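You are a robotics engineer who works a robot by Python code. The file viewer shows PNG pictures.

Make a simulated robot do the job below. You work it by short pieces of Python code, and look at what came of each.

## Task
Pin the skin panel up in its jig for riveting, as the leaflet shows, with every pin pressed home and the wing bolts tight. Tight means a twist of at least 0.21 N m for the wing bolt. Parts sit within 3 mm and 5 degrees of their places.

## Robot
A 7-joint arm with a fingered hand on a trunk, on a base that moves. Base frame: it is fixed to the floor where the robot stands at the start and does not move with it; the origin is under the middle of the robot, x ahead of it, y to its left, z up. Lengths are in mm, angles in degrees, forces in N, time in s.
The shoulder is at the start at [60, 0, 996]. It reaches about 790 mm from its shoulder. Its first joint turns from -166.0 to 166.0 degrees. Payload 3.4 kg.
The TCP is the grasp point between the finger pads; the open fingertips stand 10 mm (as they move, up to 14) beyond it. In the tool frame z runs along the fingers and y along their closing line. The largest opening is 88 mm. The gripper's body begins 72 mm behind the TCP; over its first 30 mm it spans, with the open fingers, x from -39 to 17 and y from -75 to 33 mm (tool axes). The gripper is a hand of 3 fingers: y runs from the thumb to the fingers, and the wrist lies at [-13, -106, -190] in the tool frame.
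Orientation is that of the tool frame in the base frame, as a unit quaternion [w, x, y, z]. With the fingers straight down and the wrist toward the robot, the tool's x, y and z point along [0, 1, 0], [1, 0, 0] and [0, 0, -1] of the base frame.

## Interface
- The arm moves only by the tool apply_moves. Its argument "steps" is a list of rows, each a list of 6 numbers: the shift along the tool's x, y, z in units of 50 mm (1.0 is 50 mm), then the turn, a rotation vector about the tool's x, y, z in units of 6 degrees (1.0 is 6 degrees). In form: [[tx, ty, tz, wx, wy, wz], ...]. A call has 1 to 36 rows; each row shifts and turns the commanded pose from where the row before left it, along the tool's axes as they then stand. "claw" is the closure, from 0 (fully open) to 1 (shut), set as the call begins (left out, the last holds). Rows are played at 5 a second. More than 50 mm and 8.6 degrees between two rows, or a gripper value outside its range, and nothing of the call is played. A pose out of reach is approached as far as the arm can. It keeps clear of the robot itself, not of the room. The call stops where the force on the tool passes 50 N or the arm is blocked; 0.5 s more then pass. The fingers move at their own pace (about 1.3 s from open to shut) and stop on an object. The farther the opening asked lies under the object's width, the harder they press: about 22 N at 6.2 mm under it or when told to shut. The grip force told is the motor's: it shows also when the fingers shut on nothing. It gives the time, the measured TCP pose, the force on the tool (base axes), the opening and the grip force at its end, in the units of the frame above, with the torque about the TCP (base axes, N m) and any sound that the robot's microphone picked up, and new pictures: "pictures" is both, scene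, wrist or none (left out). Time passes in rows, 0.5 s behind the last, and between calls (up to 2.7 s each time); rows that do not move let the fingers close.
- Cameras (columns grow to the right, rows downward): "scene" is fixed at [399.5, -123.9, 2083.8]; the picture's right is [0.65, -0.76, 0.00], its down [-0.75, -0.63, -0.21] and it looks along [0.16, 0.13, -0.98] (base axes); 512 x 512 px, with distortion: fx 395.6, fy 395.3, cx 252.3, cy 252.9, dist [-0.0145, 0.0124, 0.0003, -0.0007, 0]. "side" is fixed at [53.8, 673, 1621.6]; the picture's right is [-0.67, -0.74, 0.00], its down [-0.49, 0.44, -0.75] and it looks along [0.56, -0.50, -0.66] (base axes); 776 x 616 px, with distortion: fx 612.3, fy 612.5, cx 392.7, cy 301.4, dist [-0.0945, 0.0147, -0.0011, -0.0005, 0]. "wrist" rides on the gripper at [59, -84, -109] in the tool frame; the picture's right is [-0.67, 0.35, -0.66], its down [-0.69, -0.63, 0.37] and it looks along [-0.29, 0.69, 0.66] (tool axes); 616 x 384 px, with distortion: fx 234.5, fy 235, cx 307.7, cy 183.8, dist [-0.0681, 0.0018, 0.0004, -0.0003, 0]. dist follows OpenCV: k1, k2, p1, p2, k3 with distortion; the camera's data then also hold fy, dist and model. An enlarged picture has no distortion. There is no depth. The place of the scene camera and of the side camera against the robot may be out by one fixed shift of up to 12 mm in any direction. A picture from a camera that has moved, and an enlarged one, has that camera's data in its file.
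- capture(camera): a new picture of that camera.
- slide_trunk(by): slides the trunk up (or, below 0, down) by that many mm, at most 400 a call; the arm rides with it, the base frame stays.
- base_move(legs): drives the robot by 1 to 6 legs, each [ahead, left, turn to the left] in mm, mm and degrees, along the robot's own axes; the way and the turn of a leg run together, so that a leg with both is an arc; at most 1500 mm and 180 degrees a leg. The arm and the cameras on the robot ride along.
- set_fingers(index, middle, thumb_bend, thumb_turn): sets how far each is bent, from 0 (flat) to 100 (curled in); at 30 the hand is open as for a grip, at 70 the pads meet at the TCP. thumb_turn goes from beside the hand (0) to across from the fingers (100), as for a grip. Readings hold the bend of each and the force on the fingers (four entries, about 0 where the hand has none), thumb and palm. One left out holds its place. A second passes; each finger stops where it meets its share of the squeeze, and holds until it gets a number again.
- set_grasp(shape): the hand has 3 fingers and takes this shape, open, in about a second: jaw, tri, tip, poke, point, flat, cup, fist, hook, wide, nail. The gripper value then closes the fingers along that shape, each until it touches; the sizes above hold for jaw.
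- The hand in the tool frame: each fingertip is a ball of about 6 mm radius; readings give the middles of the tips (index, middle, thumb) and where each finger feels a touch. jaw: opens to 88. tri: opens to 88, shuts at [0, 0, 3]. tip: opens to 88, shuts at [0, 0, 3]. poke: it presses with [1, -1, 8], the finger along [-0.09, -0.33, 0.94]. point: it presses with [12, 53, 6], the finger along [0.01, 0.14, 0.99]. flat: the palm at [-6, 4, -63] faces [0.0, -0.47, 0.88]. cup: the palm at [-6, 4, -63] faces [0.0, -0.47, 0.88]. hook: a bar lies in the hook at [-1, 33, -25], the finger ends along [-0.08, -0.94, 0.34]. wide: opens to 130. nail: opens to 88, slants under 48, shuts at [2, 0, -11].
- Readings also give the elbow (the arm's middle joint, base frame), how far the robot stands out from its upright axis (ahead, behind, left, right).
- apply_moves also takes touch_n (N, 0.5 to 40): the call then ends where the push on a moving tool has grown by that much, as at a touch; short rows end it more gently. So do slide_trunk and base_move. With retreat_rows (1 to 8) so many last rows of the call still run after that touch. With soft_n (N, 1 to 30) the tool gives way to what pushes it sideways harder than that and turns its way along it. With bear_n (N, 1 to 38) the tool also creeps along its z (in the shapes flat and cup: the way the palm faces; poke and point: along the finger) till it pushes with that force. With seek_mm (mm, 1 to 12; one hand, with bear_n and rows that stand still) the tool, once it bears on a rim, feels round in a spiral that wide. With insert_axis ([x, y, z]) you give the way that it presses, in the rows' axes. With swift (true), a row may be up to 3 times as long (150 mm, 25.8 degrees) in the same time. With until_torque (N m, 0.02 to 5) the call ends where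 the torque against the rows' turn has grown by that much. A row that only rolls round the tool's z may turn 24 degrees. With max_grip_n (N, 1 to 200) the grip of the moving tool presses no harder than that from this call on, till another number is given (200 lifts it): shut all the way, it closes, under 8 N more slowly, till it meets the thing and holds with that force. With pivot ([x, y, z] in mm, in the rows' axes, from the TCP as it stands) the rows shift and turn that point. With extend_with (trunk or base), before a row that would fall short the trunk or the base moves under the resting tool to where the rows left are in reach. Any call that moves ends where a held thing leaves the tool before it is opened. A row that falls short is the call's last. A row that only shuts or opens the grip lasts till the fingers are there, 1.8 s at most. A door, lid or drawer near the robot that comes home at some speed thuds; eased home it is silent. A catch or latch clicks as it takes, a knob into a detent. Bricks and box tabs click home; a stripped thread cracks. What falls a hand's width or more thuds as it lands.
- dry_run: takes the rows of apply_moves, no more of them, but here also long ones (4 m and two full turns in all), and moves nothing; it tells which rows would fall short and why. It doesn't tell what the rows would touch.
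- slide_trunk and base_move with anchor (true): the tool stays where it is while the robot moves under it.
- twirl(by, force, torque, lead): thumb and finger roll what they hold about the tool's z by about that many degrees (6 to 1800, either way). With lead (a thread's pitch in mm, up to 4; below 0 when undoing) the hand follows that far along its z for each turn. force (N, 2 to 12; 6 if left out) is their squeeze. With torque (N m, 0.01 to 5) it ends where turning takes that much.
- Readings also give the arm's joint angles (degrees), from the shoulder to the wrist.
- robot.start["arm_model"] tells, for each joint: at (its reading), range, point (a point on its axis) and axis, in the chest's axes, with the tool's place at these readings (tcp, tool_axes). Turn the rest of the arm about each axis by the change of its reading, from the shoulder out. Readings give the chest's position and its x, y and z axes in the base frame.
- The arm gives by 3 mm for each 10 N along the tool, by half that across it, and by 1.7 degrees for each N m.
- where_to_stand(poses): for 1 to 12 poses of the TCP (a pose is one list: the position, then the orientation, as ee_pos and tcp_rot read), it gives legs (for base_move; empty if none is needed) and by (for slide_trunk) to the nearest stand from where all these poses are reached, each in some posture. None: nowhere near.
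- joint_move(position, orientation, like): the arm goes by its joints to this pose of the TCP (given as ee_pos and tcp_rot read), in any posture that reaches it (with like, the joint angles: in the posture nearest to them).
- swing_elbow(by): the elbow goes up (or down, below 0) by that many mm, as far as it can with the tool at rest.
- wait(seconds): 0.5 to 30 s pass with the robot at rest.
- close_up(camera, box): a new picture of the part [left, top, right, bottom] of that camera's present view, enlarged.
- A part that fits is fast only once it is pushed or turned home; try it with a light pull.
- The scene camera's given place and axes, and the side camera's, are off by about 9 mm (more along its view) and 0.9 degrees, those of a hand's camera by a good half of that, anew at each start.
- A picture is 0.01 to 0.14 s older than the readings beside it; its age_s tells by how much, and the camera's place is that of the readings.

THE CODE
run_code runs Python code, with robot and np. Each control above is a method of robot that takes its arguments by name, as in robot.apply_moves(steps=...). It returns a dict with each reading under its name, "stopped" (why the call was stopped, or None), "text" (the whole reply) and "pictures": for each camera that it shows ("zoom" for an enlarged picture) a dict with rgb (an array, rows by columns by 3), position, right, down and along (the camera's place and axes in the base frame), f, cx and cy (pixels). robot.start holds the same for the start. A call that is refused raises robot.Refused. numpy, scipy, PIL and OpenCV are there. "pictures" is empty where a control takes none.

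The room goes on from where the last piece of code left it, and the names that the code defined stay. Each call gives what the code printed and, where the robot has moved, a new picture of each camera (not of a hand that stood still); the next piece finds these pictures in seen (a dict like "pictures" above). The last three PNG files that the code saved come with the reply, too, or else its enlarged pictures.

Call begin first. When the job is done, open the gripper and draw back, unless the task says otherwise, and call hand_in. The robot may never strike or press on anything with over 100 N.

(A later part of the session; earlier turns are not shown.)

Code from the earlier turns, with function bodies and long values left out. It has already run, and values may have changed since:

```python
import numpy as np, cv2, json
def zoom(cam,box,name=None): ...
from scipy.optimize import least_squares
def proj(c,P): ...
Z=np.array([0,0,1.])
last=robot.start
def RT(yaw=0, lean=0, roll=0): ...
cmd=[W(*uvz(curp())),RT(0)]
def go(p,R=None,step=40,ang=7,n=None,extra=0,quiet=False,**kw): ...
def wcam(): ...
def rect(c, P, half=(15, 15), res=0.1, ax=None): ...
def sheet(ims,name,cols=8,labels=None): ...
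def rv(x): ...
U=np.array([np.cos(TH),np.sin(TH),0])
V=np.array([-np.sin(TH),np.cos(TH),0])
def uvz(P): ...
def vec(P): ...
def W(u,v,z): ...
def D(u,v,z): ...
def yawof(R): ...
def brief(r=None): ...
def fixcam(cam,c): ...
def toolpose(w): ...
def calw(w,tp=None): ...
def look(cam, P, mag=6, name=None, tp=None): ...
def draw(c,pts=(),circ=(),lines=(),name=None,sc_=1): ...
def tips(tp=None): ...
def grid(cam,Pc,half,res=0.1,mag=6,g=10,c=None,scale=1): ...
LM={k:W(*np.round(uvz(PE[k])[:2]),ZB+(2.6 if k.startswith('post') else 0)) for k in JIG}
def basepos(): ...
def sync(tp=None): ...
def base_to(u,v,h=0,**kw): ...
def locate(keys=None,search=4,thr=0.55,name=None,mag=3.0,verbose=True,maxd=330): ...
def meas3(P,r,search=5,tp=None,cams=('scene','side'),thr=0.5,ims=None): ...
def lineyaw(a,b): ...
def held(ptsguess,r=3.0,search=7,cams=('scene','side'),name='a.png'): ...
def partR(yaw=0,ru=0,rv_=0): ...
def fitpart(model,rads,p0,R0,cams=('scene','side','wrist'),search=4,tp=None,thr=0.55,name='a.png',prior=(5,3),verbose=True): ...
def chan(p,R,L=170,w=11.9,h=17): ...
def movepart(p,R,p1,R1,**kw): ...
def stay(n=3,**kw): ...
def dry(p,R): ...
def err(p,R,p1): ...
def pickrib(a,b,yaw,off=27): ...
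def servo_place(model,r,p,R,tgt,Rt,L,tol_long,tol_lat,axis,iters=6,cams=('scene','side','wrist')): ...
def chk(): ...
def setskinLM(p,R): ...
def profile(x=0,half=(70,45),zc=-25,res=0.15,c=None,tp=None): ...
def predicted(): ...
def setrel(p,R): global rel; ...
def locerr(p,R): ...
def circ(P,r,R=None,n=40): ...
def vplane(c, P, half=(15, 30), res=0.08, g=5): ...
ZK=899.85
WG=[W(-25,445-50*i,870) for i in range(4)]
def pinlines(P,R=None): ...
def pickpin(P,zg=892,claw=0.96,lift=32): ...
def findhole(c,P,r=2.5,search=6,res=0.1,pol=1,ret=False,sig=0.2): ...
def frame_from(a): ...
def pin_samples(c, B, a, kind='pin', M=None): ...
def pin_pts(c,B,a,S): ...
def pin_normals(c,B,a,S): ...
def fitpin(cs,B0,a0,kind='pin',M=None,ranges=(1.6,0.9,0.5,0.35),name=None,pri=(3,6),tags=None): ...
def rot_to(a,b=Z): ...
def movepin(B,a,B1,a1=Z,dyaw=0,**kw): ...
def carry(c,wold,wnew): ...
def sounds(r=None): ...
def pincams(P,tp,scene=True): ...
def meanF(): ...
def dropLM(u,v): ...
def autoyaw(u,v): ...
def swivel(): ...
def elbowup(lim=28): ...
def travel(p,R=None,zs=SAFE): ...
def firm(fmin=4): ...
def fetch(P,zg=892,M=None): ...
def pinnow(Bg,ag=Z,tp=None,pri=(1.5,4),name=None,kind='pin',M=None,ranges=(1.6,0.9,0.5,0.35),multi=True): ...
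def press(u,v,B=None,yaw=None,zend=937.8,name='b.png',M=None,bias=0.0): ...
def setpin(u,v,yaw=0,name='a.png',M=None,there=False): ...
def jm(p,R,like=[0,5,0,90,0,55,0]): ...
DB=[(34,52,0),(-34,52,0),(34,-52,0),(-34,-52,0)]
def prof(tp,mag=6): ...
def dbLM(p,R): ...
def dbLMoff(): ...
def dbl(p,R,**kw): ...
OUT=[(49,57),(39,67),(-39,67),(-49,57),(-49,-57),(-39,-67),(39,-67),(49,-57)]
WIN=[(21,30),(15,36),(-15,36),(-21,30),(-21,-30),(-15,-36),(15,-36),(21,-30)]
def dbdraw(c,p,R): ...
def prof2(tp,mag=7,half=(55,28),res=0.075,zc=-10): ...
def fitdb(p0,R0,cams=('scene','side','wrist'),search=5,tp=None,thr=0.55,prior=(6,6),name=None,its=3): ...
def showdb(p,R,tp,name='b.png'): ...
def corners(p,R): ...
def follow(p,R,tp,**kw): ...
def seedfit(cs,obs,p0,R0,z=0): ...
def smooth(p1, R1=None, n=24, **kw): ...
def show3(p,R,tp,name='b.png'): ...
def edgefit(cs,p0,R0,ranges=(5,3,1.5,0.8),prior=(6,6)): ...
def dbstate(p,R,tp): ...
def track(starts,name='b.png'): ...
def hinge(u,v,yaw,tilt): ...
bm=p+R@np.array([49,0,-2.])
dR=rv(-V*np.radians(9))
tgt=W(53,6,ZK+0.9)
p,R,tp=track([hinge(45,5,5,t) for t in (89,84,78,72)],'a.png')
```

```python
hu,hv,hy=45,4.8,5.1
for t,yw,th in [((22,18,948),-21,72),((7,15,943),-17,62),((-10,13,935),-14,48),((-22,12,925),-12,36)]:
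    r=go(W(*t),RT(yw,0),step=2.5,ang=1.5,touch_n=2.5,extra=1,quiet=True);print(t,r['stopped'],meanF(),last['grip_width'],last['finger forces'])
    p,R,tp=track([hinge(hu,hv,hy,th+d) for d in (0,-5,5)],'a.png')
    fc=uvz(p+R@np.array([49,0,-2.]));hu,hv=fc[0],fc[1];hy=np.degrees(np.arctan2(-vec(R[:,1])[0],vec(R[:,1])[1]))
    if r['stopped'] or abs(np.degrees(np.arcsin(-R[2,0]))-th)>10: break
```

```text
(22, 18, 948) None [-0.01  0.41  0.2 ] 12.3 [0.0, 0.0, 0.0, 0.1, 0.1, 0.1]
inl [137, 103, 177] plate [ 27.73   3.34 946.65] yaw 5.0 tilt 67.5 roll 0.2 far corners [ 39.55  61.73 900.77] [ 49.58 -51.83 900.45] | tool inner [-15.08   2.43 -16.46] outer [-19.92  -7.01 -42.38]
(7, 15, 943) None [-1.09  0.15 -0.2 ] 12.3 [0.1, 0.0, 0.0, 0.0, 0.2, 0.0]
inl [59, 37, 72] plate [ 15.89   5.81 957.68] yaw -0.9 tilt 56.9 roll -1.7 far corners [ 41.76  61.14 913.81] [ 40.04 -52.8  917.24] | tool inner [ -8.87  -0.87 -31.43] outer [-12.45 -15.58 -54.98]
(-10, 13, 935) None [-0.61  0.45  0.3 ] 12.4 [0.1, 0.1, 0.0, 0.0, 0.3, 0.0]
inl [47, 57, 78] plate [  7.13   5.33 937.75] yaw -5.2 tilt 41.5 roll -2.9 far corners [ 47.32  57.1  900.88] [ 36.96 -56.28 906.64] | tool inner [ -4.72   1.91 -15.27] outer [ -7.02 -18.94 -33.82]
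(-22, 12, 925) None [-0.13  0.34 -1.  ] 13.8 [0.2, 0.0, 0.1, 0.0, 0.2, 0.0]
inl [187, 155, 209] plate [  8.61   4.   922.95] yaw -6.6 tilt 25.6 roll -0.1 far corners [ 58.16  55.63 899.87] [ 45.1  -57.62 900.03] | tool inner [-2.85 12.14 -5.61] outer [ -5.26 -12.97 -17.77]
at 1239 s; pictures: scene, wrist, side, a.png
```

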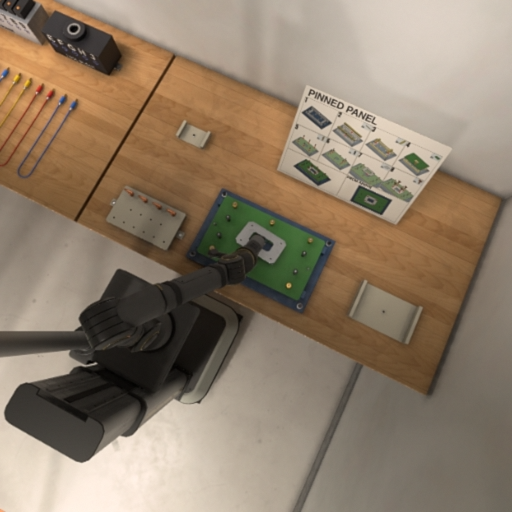

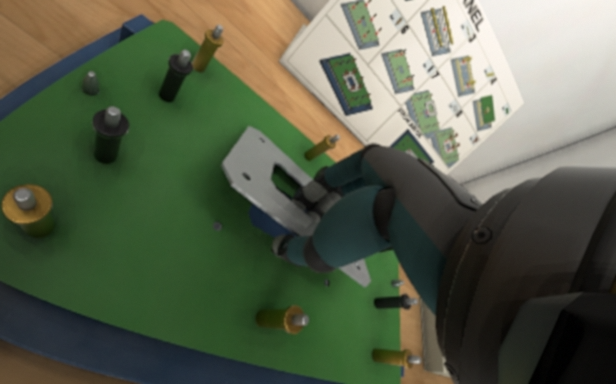

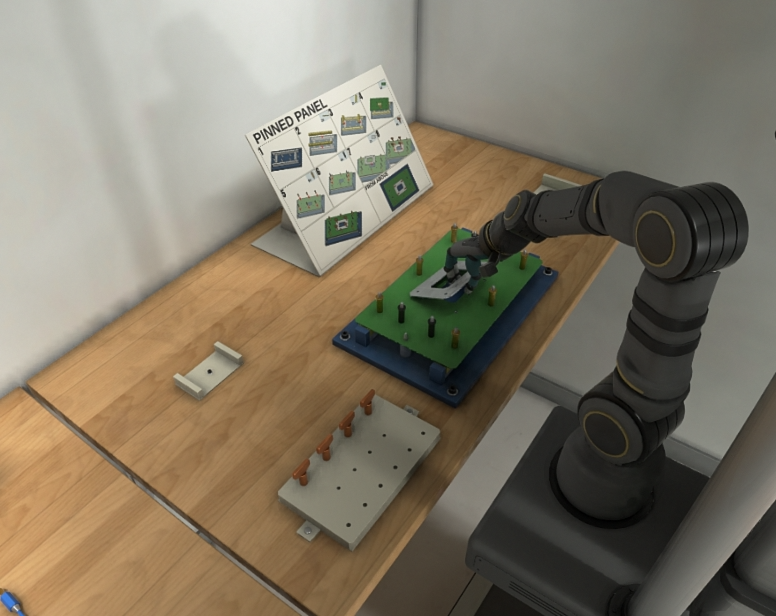

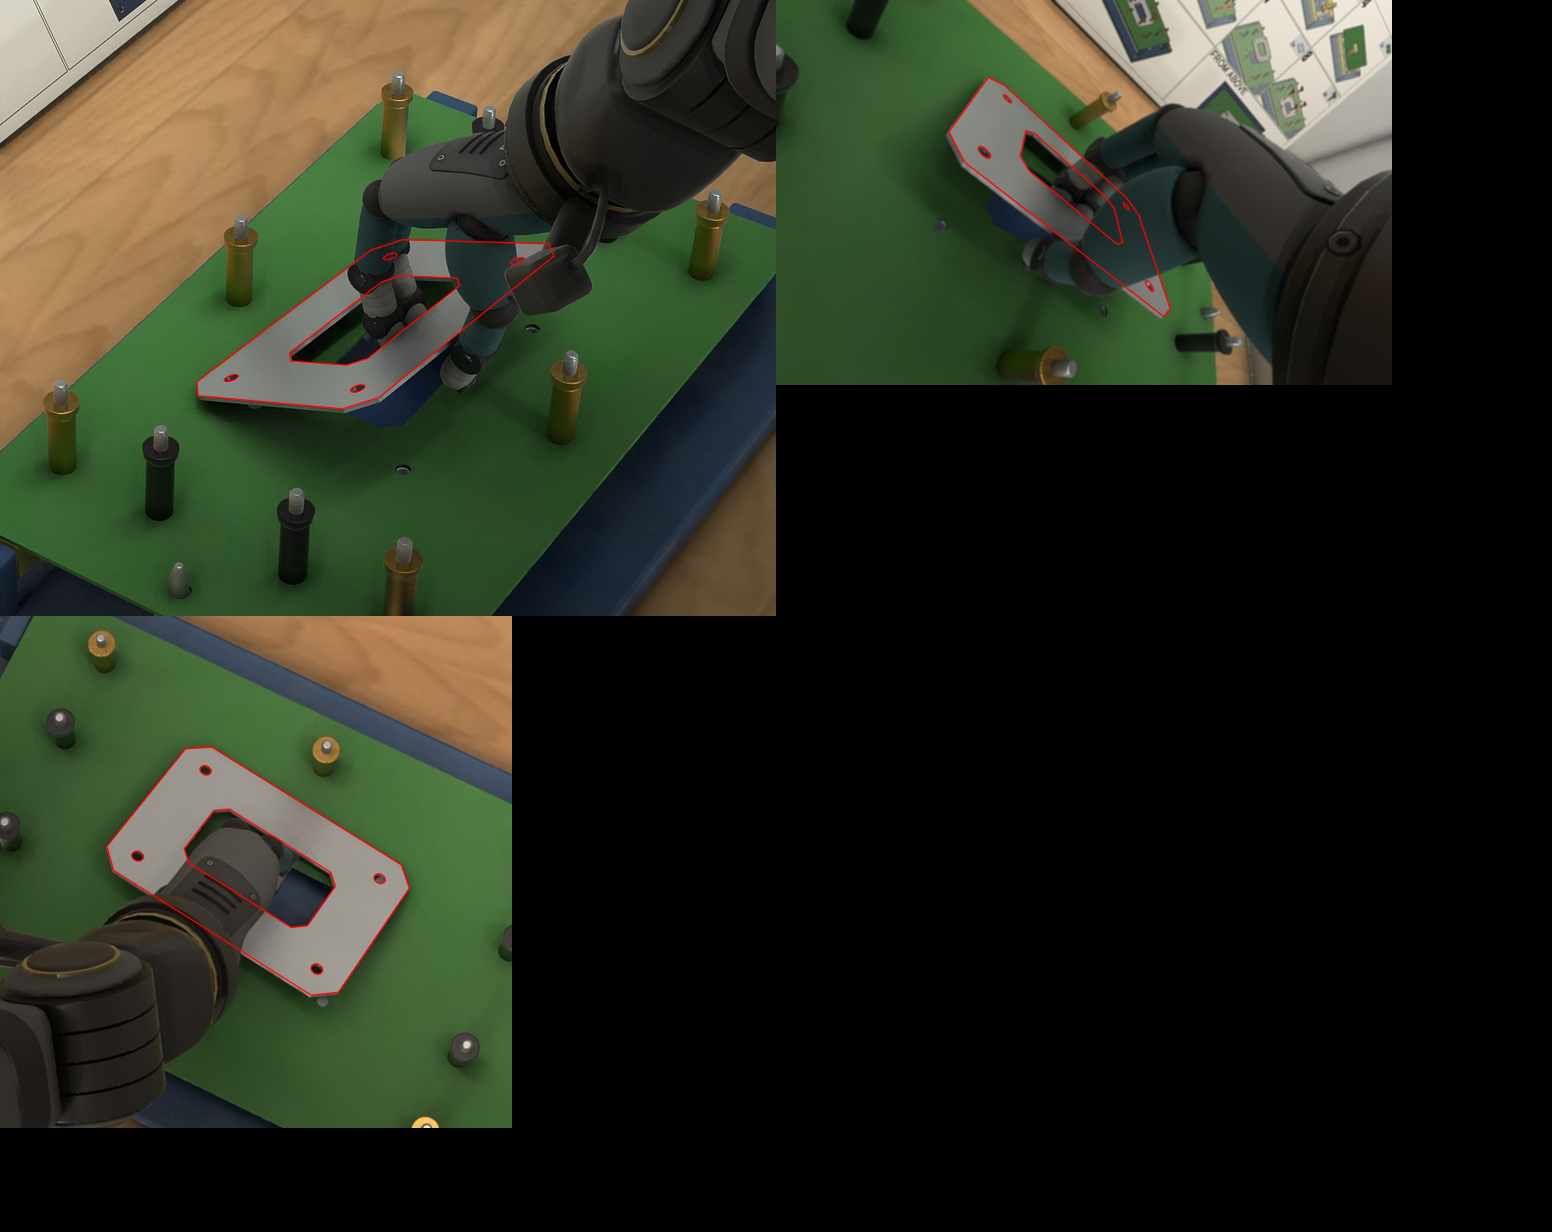

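```python
r=go(W(-28.5,10,912),RT(-5,0),step=1.5,ang=1,touch_n=2.5,extra=1);print(meanF(),last['grip_width'],last['finger forces'])
p,R,tp=track([hinge(52,0,0,t) for t in (16,20,12)],None)
print([uvz(t) for t in tips(tp)])
stay(3,claw=1-19/88,quiet=True);print(last['grip_width'],last['finger forces'])
r=go(W(-31,10,910.5),step=1,touch_n=2,extra=1,quiet=True);print(r['stopped'],meanF())
p,R,tp=track([hinge(52,0,0,t) for t in (12,16,8)],'a.png')
print([uvz(t) for t in tips(tp)])
```

```text
t 1241.5 uvz [-28.06   9.09 912.7 ] yaw -5.3 F [ 0.13 -0.34  0.  ] M [-0.01 -0.05  0.  ] w 12.2 g 0.0 stop None J [ 15.6  -1.1 -22.9 129.3  46.3  26.8 -71.2]
[ 0.13 -0.34  0.  ] 12.2 [0.8, 0.1, 0.0, 0.1, 0.6, 0.0]
inl [192, 154, 221] plate [  5.27   2.42 915.99] yaw -3.5 tilt 16.7 roll -0.1 far corners [ 55.05  56.43 899.92] [ 48.02 -57.35 900.06] | tool inner [-4.27 13.02 -7.71] outer [ -5.16 -13.73 -15.92]
[array([-15.06,  13.13, 909.2 ]), array([-16.84,  -2.68, 908.68]), array([-40.92,  10.54, 909.97])]
18.5 [0.1, 0.0, 0.0, 0.0, 0.2, 0.0]
None [ 0.1  -0.02 -0.7 ]
inl [190, 149, 219] plate [  3.09   2.55 912.21] yaw -3.4 tilt 11.7 roll -0.1 far corners [ 53.99  56.57 900.18] [ 47.15 -57.23 900.39] | tool inner [-4.14 13.22 -3.15] outer [ -5.   -14.15  -9.  ]
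[array([-13.51,  12.57, 909.43]), array([-15.83,  -2.99, 908.01]), array([-47.1 ,   9.8 , 908.97])]
at 1244 s; pictures: scene, wrist, side, a.png
```

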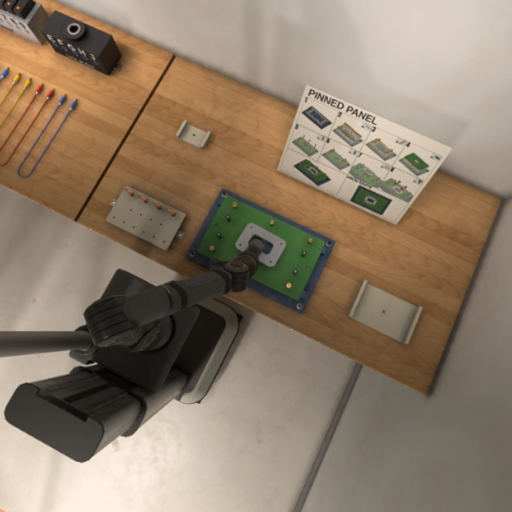

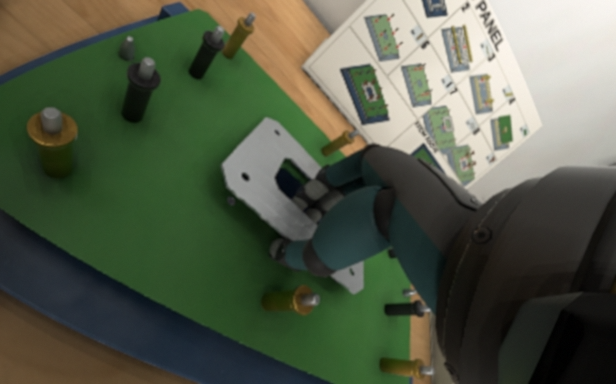

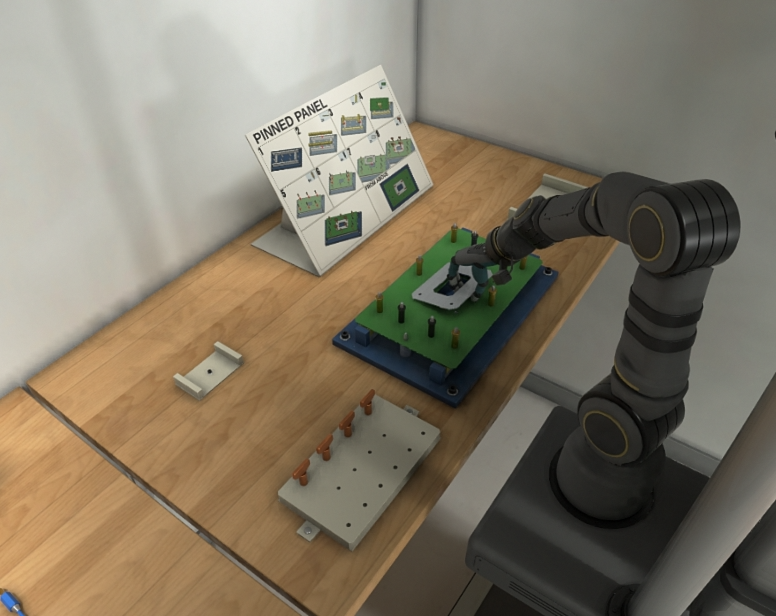

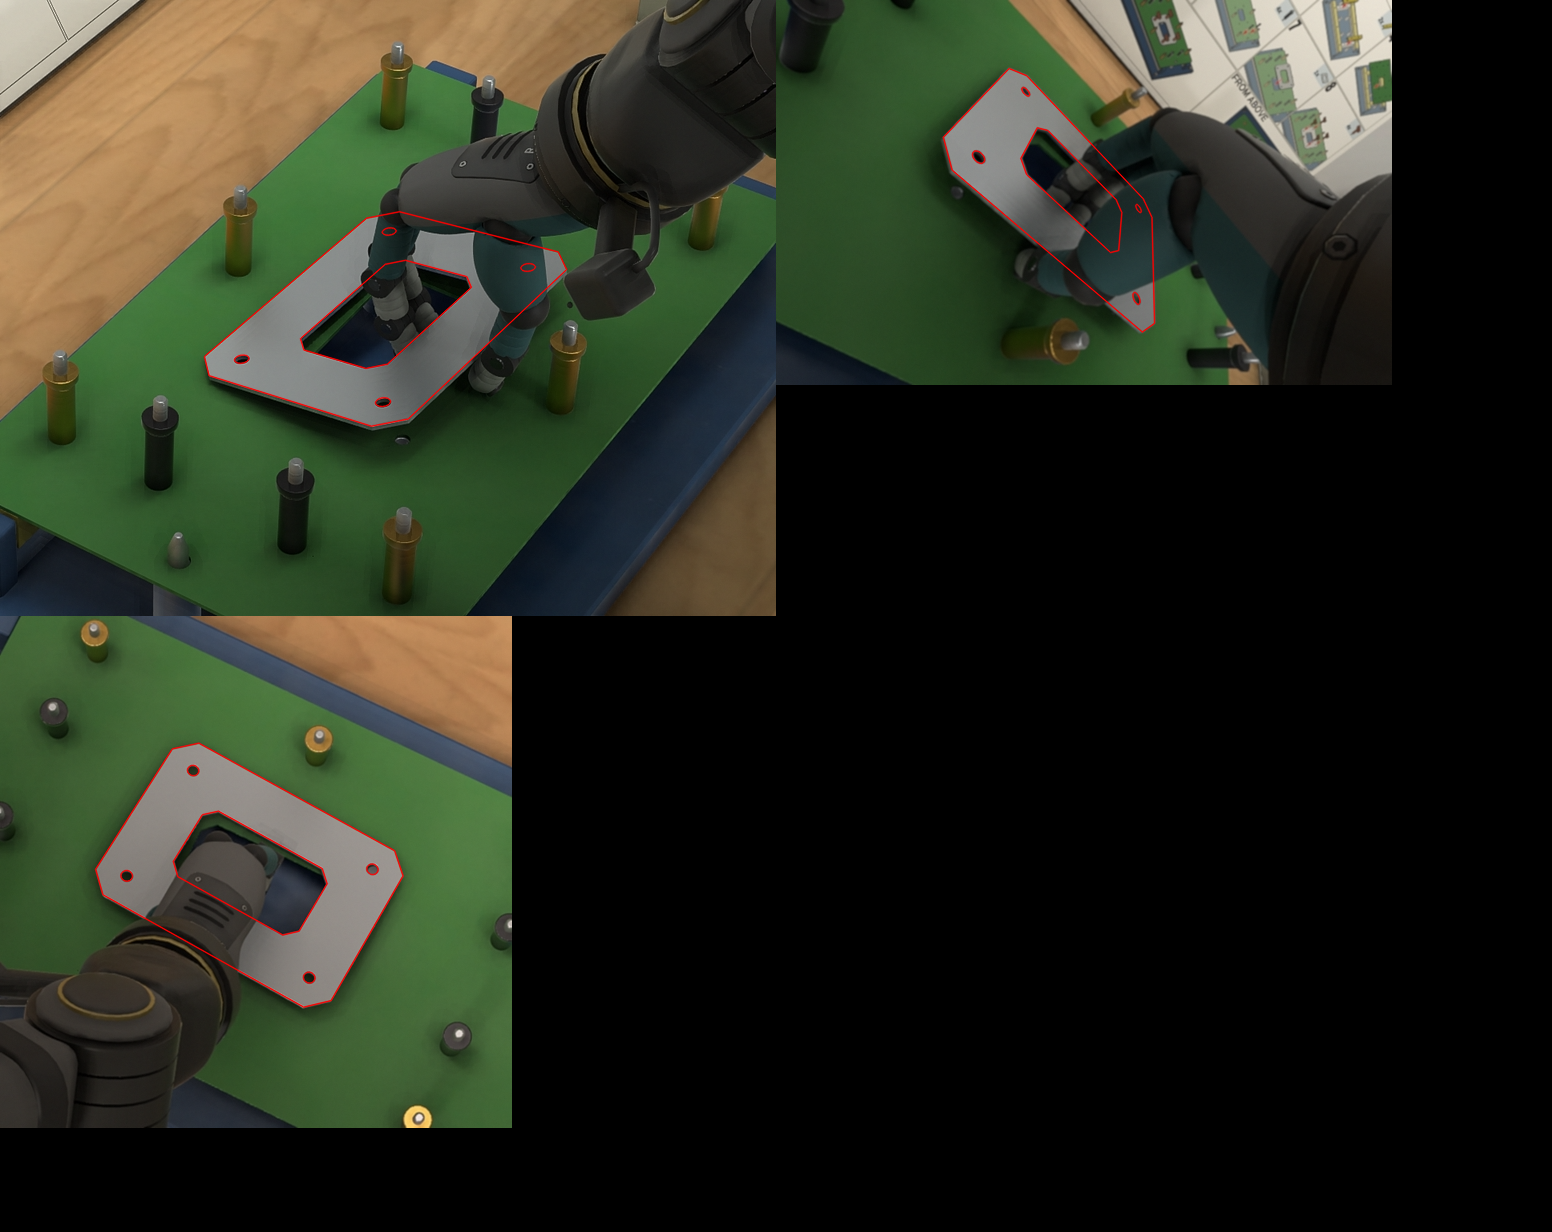

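```python
def flatpose(p,R):
    yw=np.degrees(np.arctan2(-vec(R[:,1])[0],vec(R[:,1])[1]));h=p+R@np.array([49,0,-2.])
    d=rv(Z*np.radians(yw))@U;c=uvz(h-49*d);return c[0],c[1],yw
for i in range(3):
    cu,cv,yw=flatpose(p,R);print('would land at %.1f %.1f yaw %.1f'%(cu,cv,yw))
    if abs(cu)<0.8 and abs(cv)<0.8 and abs(yw)<0.8: break
    dR=rv(Z*np.radians(-yw));c=W(cu,cv,cmd[0][2]);t=W(-0.2,-0.2,cmd[0][2])
    r=go(t+dR@(cmd[0]-c),dR@cmd[1],step=1,ang=0.8,touch_n=2,extra=1,quiet=True);print(r['stopped'],uvz(cmd[0]),yawof(cmd[1]))
    p,R,tp=track([(p,R),hinge(49,0,0,11.5)],'a.png')
print(flatpose(p,R),[uvz(t) for t in tips(tp)])
```

```text
would land at 1.7 2.6 yaw -3.4
None [-33.24   5.21 910.5 ] -1.5574235551155766
inl [170, 91, 217] plate [  1.67  -0.27 912.11] yaw -0.4 tilt 11.8 roll -0.2 far corners [ 49.63  56.33 899.88] [ 48.8  -57.66 900.33] | tool inner [-3.75 12.82 -3.1 ] outer [ -4.38 -14.54  -9.01]
would land at 0.2 -0.3 yaw -0.4
(np.float64(0.21527842061760682), np.float64(-0.30534406283022414), np.float64(-0.4188443195029757)) [array([-15.11,   8.51, 909.43]), array([-16.48,  -7.16, 907.98]), array([-48.47,   3.72, 908.94])]
at 1245 s; pictures: scene, wrist, side, a.png
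```

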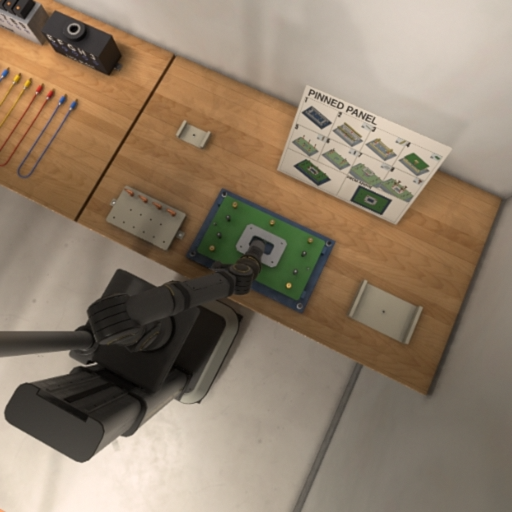

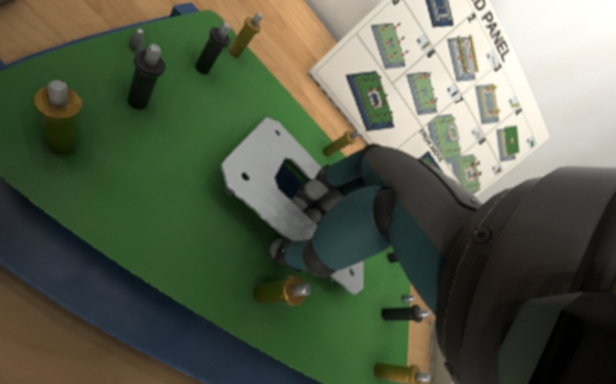

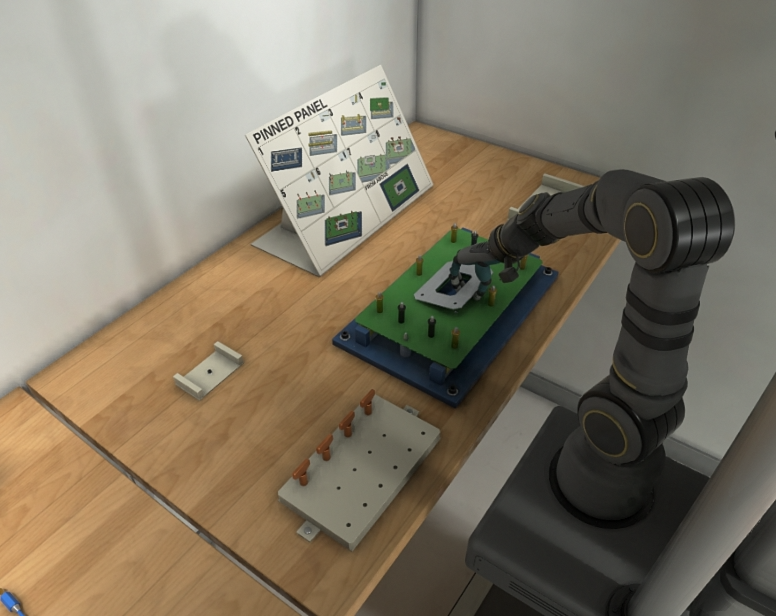

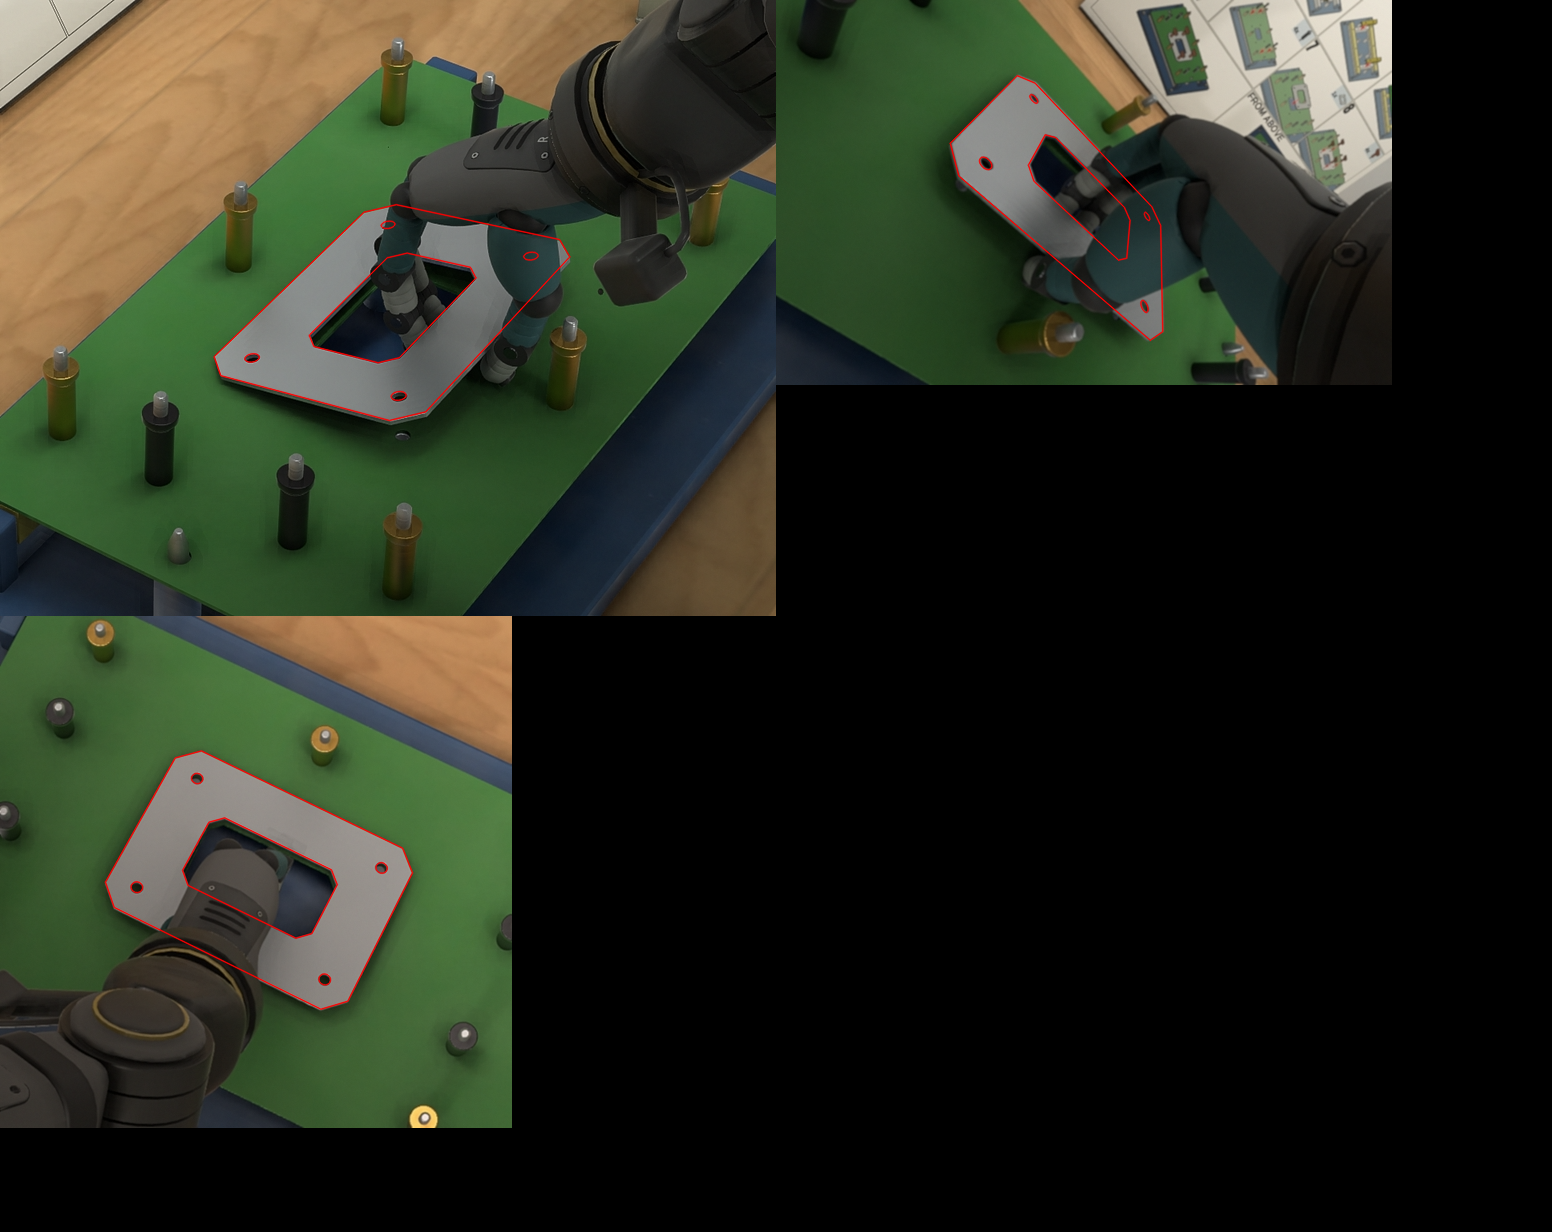

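```python
stay(3,claw=1-23.5/88,quiet=True);print(last['grip_width'],last['finger forces'],meanF())
tt=np.array([0,-18,2.5]);Pt=cmd[0]+cmd[1]@tt;R1=RT(-1.2,-7)
r=go(Pt+D(-1.0,0,-0.5)-R1@tt,R1,step=1,ang=1.2,touch_n=2,extra=1,quiet=True);print(r['stopped'],meanF(),last['finger forces'])
p,R,tp=track([(p,R),hinge(49,0,0,7),hinge(49,0,0,3)],None);print(flatpose(p,R),[uvz(t) for t in tips(tp)])
stay(3,claw=1-28/88,quiet=True);print(last['grip_width'],last['finger forces'],meanF(),sounds())
stay(3,claw=1-32/88,quiet=True);print(last['grip_width'],last['finger forces'],meanF(),sounds())
p,R,tp=track([hinge(49,0,0,0),hinge(49,0,0,4)],'a.png');print(flatpose(p,R),[uvz(t) for t in tips(tp)])
```

```text
22.1 [0.0, 0.0, 0.1, 0.0, 0.2, 0.0] [ 0.06 -0.21 -0.37]
None [ 0.91  0.81 -0.5 ] [0.2, 0.2, 0.1, 0.0, 0.2, 0.0]
inl [186, 45, 209] plate [  1.86  -0.34 908.25] yaw -0.4 tilt 7.2 roll -0.1 far corners [ 50.65  56.29 900.09] [ 49.8  -57.71 900.23] | tool inner [-4.61 13.36 -2.6 ] outer [ -5.05 -14.63  -2.8 ]
(np.float64(1.22654495594577), np.float64(-0.34600216831826425), np.float64(-0.4276810159070104)) [array([-15.68,   9.22, 903.41]), array([-15.12,  -6.  , 902.67]), array([-51.24,   5.16, 908.42])]
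26.0 [0.0, 0.0, 0.0, 0.0, 0.0, 0.1] [-0.13  0.1  -0.05] []
29.6 [0.0, 0.0, 0.1, 0.0, 0.1, 0.1] [-0.44 -0.28 -0.15] []
inl [123, 105, 197] plate [  0.5   -0.34 902.87] yaw -0.0 tilt 0.7 roll 0.7 far corners [ 49.52  56.65 900.93] [ 49.42 -57.34 899.64] | tool inner [-4.71 12.82  5.46] outer [ -5.34 -15.02   8.4 ]
(np.float64(0.47108321977243794), np.float64(-0.3068536590053804), np.float64(-0.04880442104701668)) [array([-11.34,   8.9 , 903.  ]), array([-12.21,  -5.58, 902.84]), array([-54.73,   4.43, 908.42])]
at 1250 s; pictures: scene, wrist, side, a.png
```

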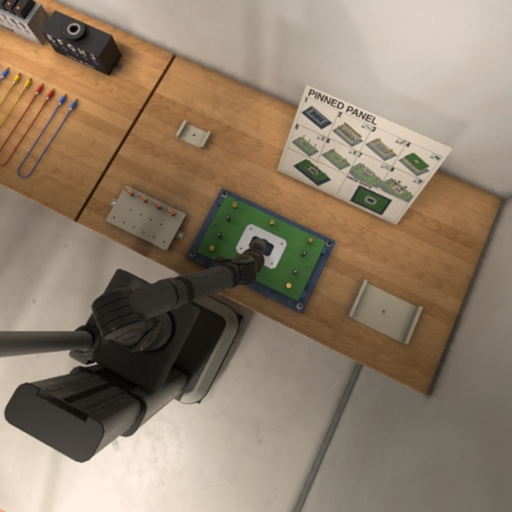

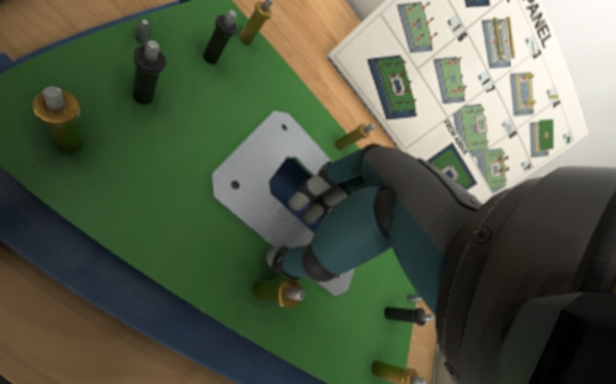

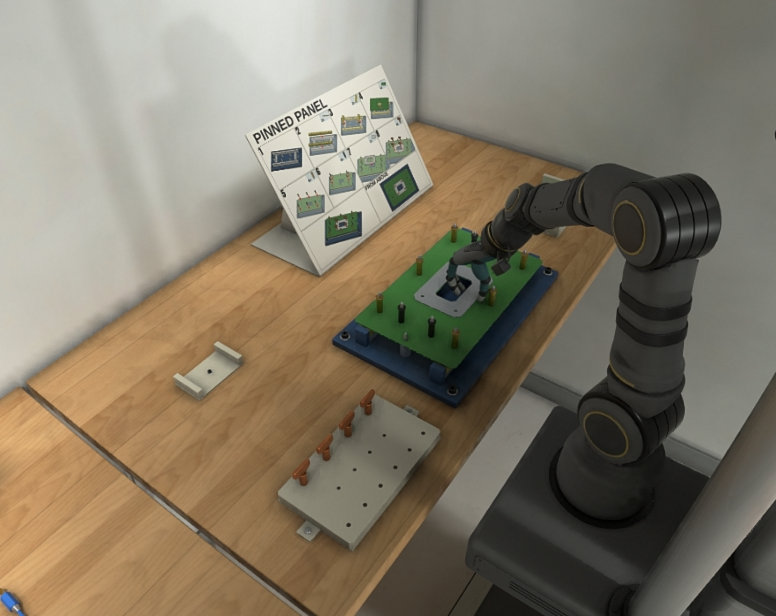

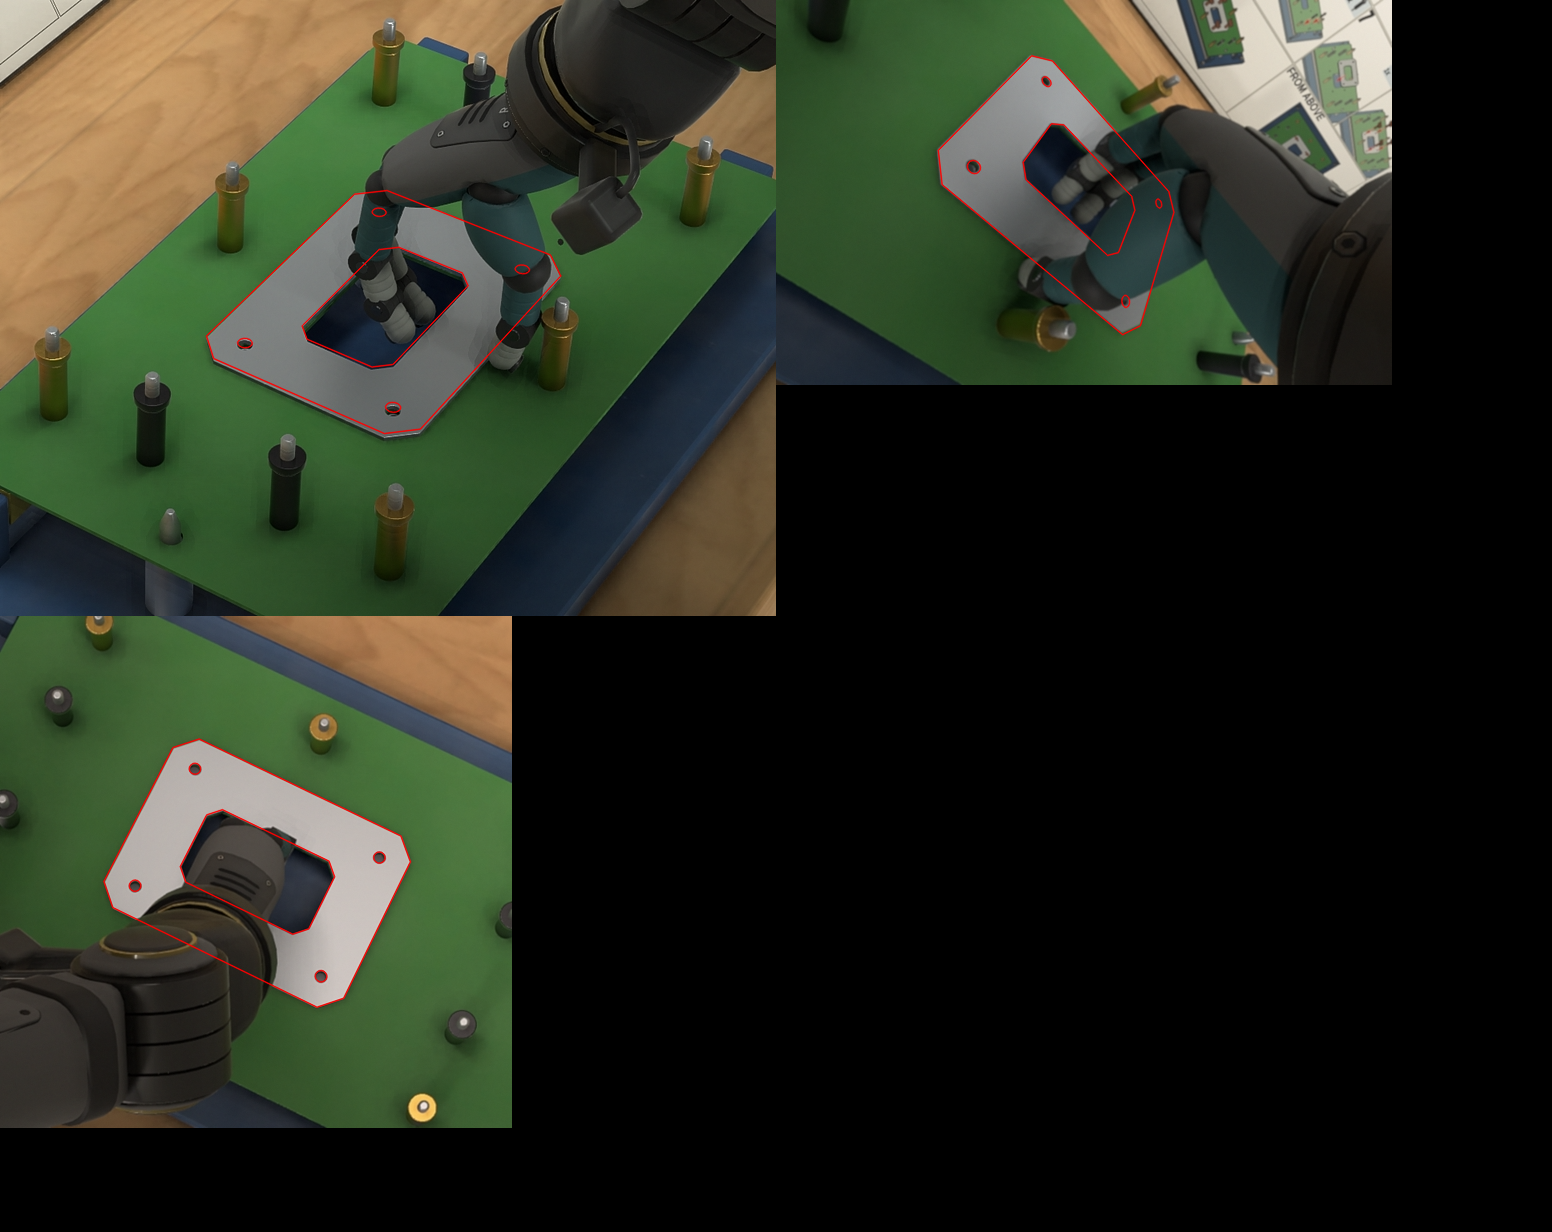

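```python
go(cmd[0]+D(0.5,0,4),step=1.5,touch_n=2,quiet=True)
go(cmd[0]+D(6,0,20),step=3,touch_n=2,quiet=True)
go(cmd[0]+D(6,0,45),step=8,quiet=True)
go(W(-30,40,1000),RT(0),step=15,ang=4,extra=2)
SKH={k:v.copy() for k,v in LM.items()};print({k:uvz(v) for k,v in SKH.items()})
for k in list(LM): LM.pop(k)
tp=toolpose(wcam())
DP,DR,_=fitpart(DB,2.9,W(0.3,-0.3,ZK+2),partR(),cams=('scene','side'),search=3,name='a.png',prior=(3,2))
for m in DB: print(uvz(DP+DR@np.array(m,float)))
ims=[]
for m in DB:
    P=DP+DR@np.array(m,float);c=look('scene',P,12);ims.append(rect(c,P,(6,6),0.04)[0])
for m in DB:
    P=DP+DR@np.array(m,float);c=look('side',P,12);ims.append(rect(c,P,(6,6),0.04)[0])
sheet(ims,'b.png',4)
```

```text
t 1256.2 uvz [ -28.38   39.26 1000.5 ] yaw -0.1 F [0.12 0.07 0.7 ] M [ 0.01 -0.02  0.01] w 29.6 g 0.1 stop None J [ 12.5 -12.6 -20.7 122.7  24.4  40.  -49.2]
{'sk10': array([ 33.66,  51.65, 899.85]), 'sk11': array([ 33.66, -52.35, 899.85]), 'sk12': array([-34.34,  51.65, 899.85]), 'sk13': array([-34.34, -52.35, 899.85])}
part n 6 uvz [  0.5   -0.58 901.79] yaw,ru,rv [-0.18 -0.13  0.03] maxres mm 0.21
[ 34.66  51.31 901.66]
[-33.34  51.53 901.69]
[ 34.33 -52.69 901.89]
[-33.67 -52.47 901.92]
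at 1256 s; pictures: scene, wrist, side, a.png, b.png
```

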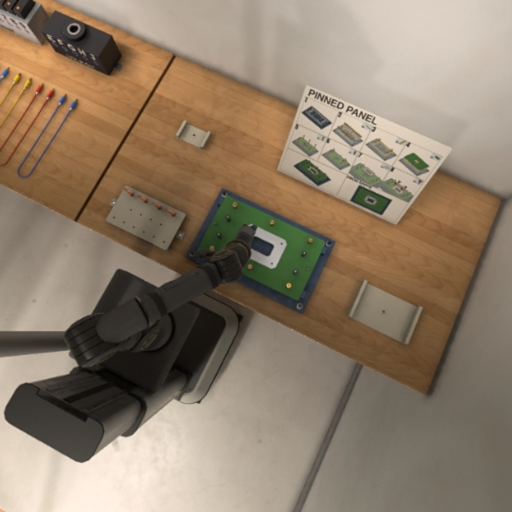

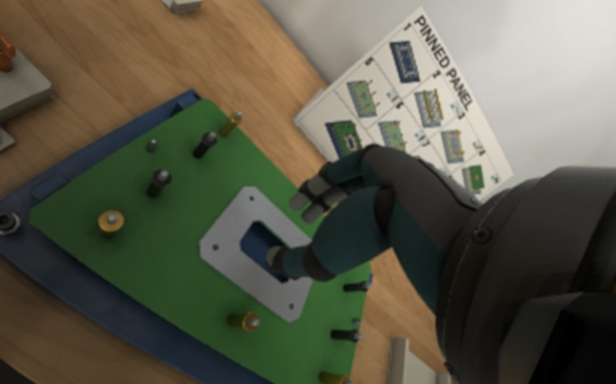

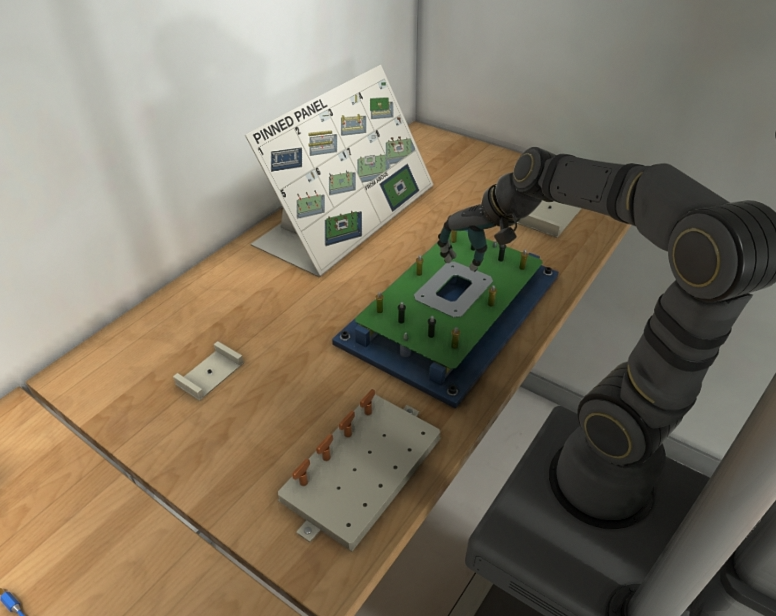

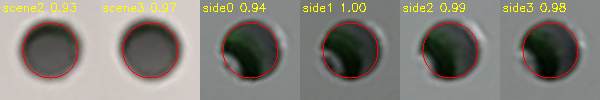

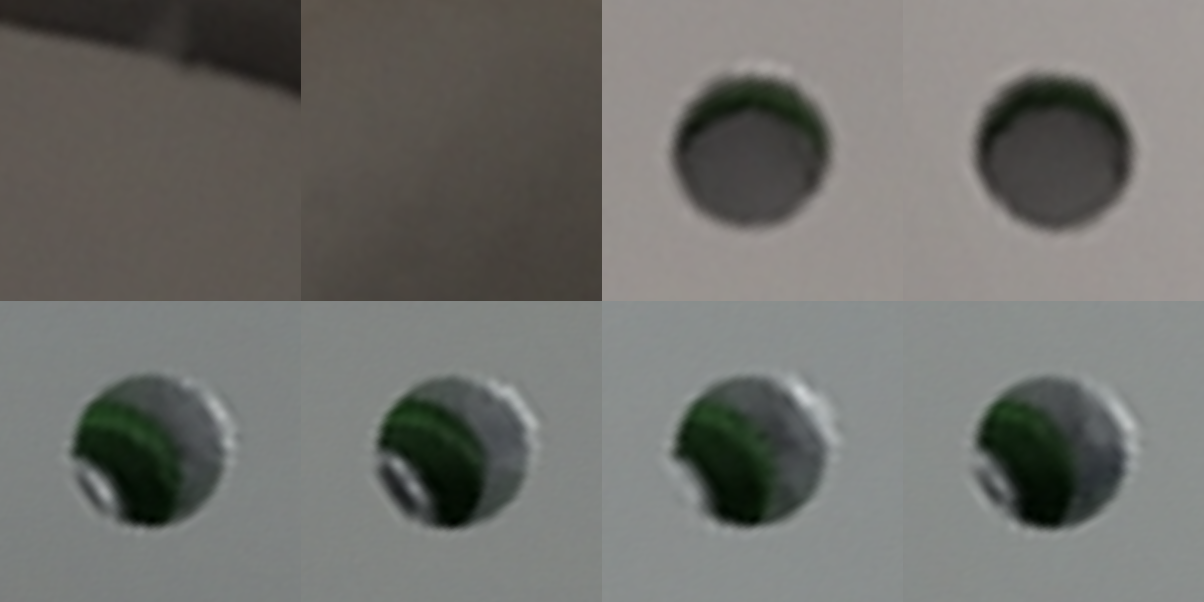

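```python
go(W(-30,200,1050),RT(0),step=30,quiet=True)
base_to(-500,50);brief()
dbLM(DP,DR)
z=zoom('side',[398,122,414,140]);z2=zoom('side',[382,130,418,166])
c=look('side',WG[3]+20*Z,10)
sheet([z['rgb'],z2['rgb']],'a.png',2)
print([uvz(w) for w in WG])
sheet([c['rgb']],'b.png',1)
```

```text
base [-500.    49.8   -0.2] None
t 1260.5 uvz [-104.95   56.11 1049.8 ] yaw 0.1 F [ 0.15 -0.24 -0.6 ] M [ 0.05  0.02 -0.03] w 29.6 g 0.0 stop None J [ 16.2 -26.3  11.2 125.2  11.2  43.9 -10.4]
[array([-25., 445., 870.]), array([-25., 395., 870.]), array([-25., 345., 870.]), array([-25., 295., 870.])]
at 1260 s; pictures: scene, wrist, side, a.png, b.png
```

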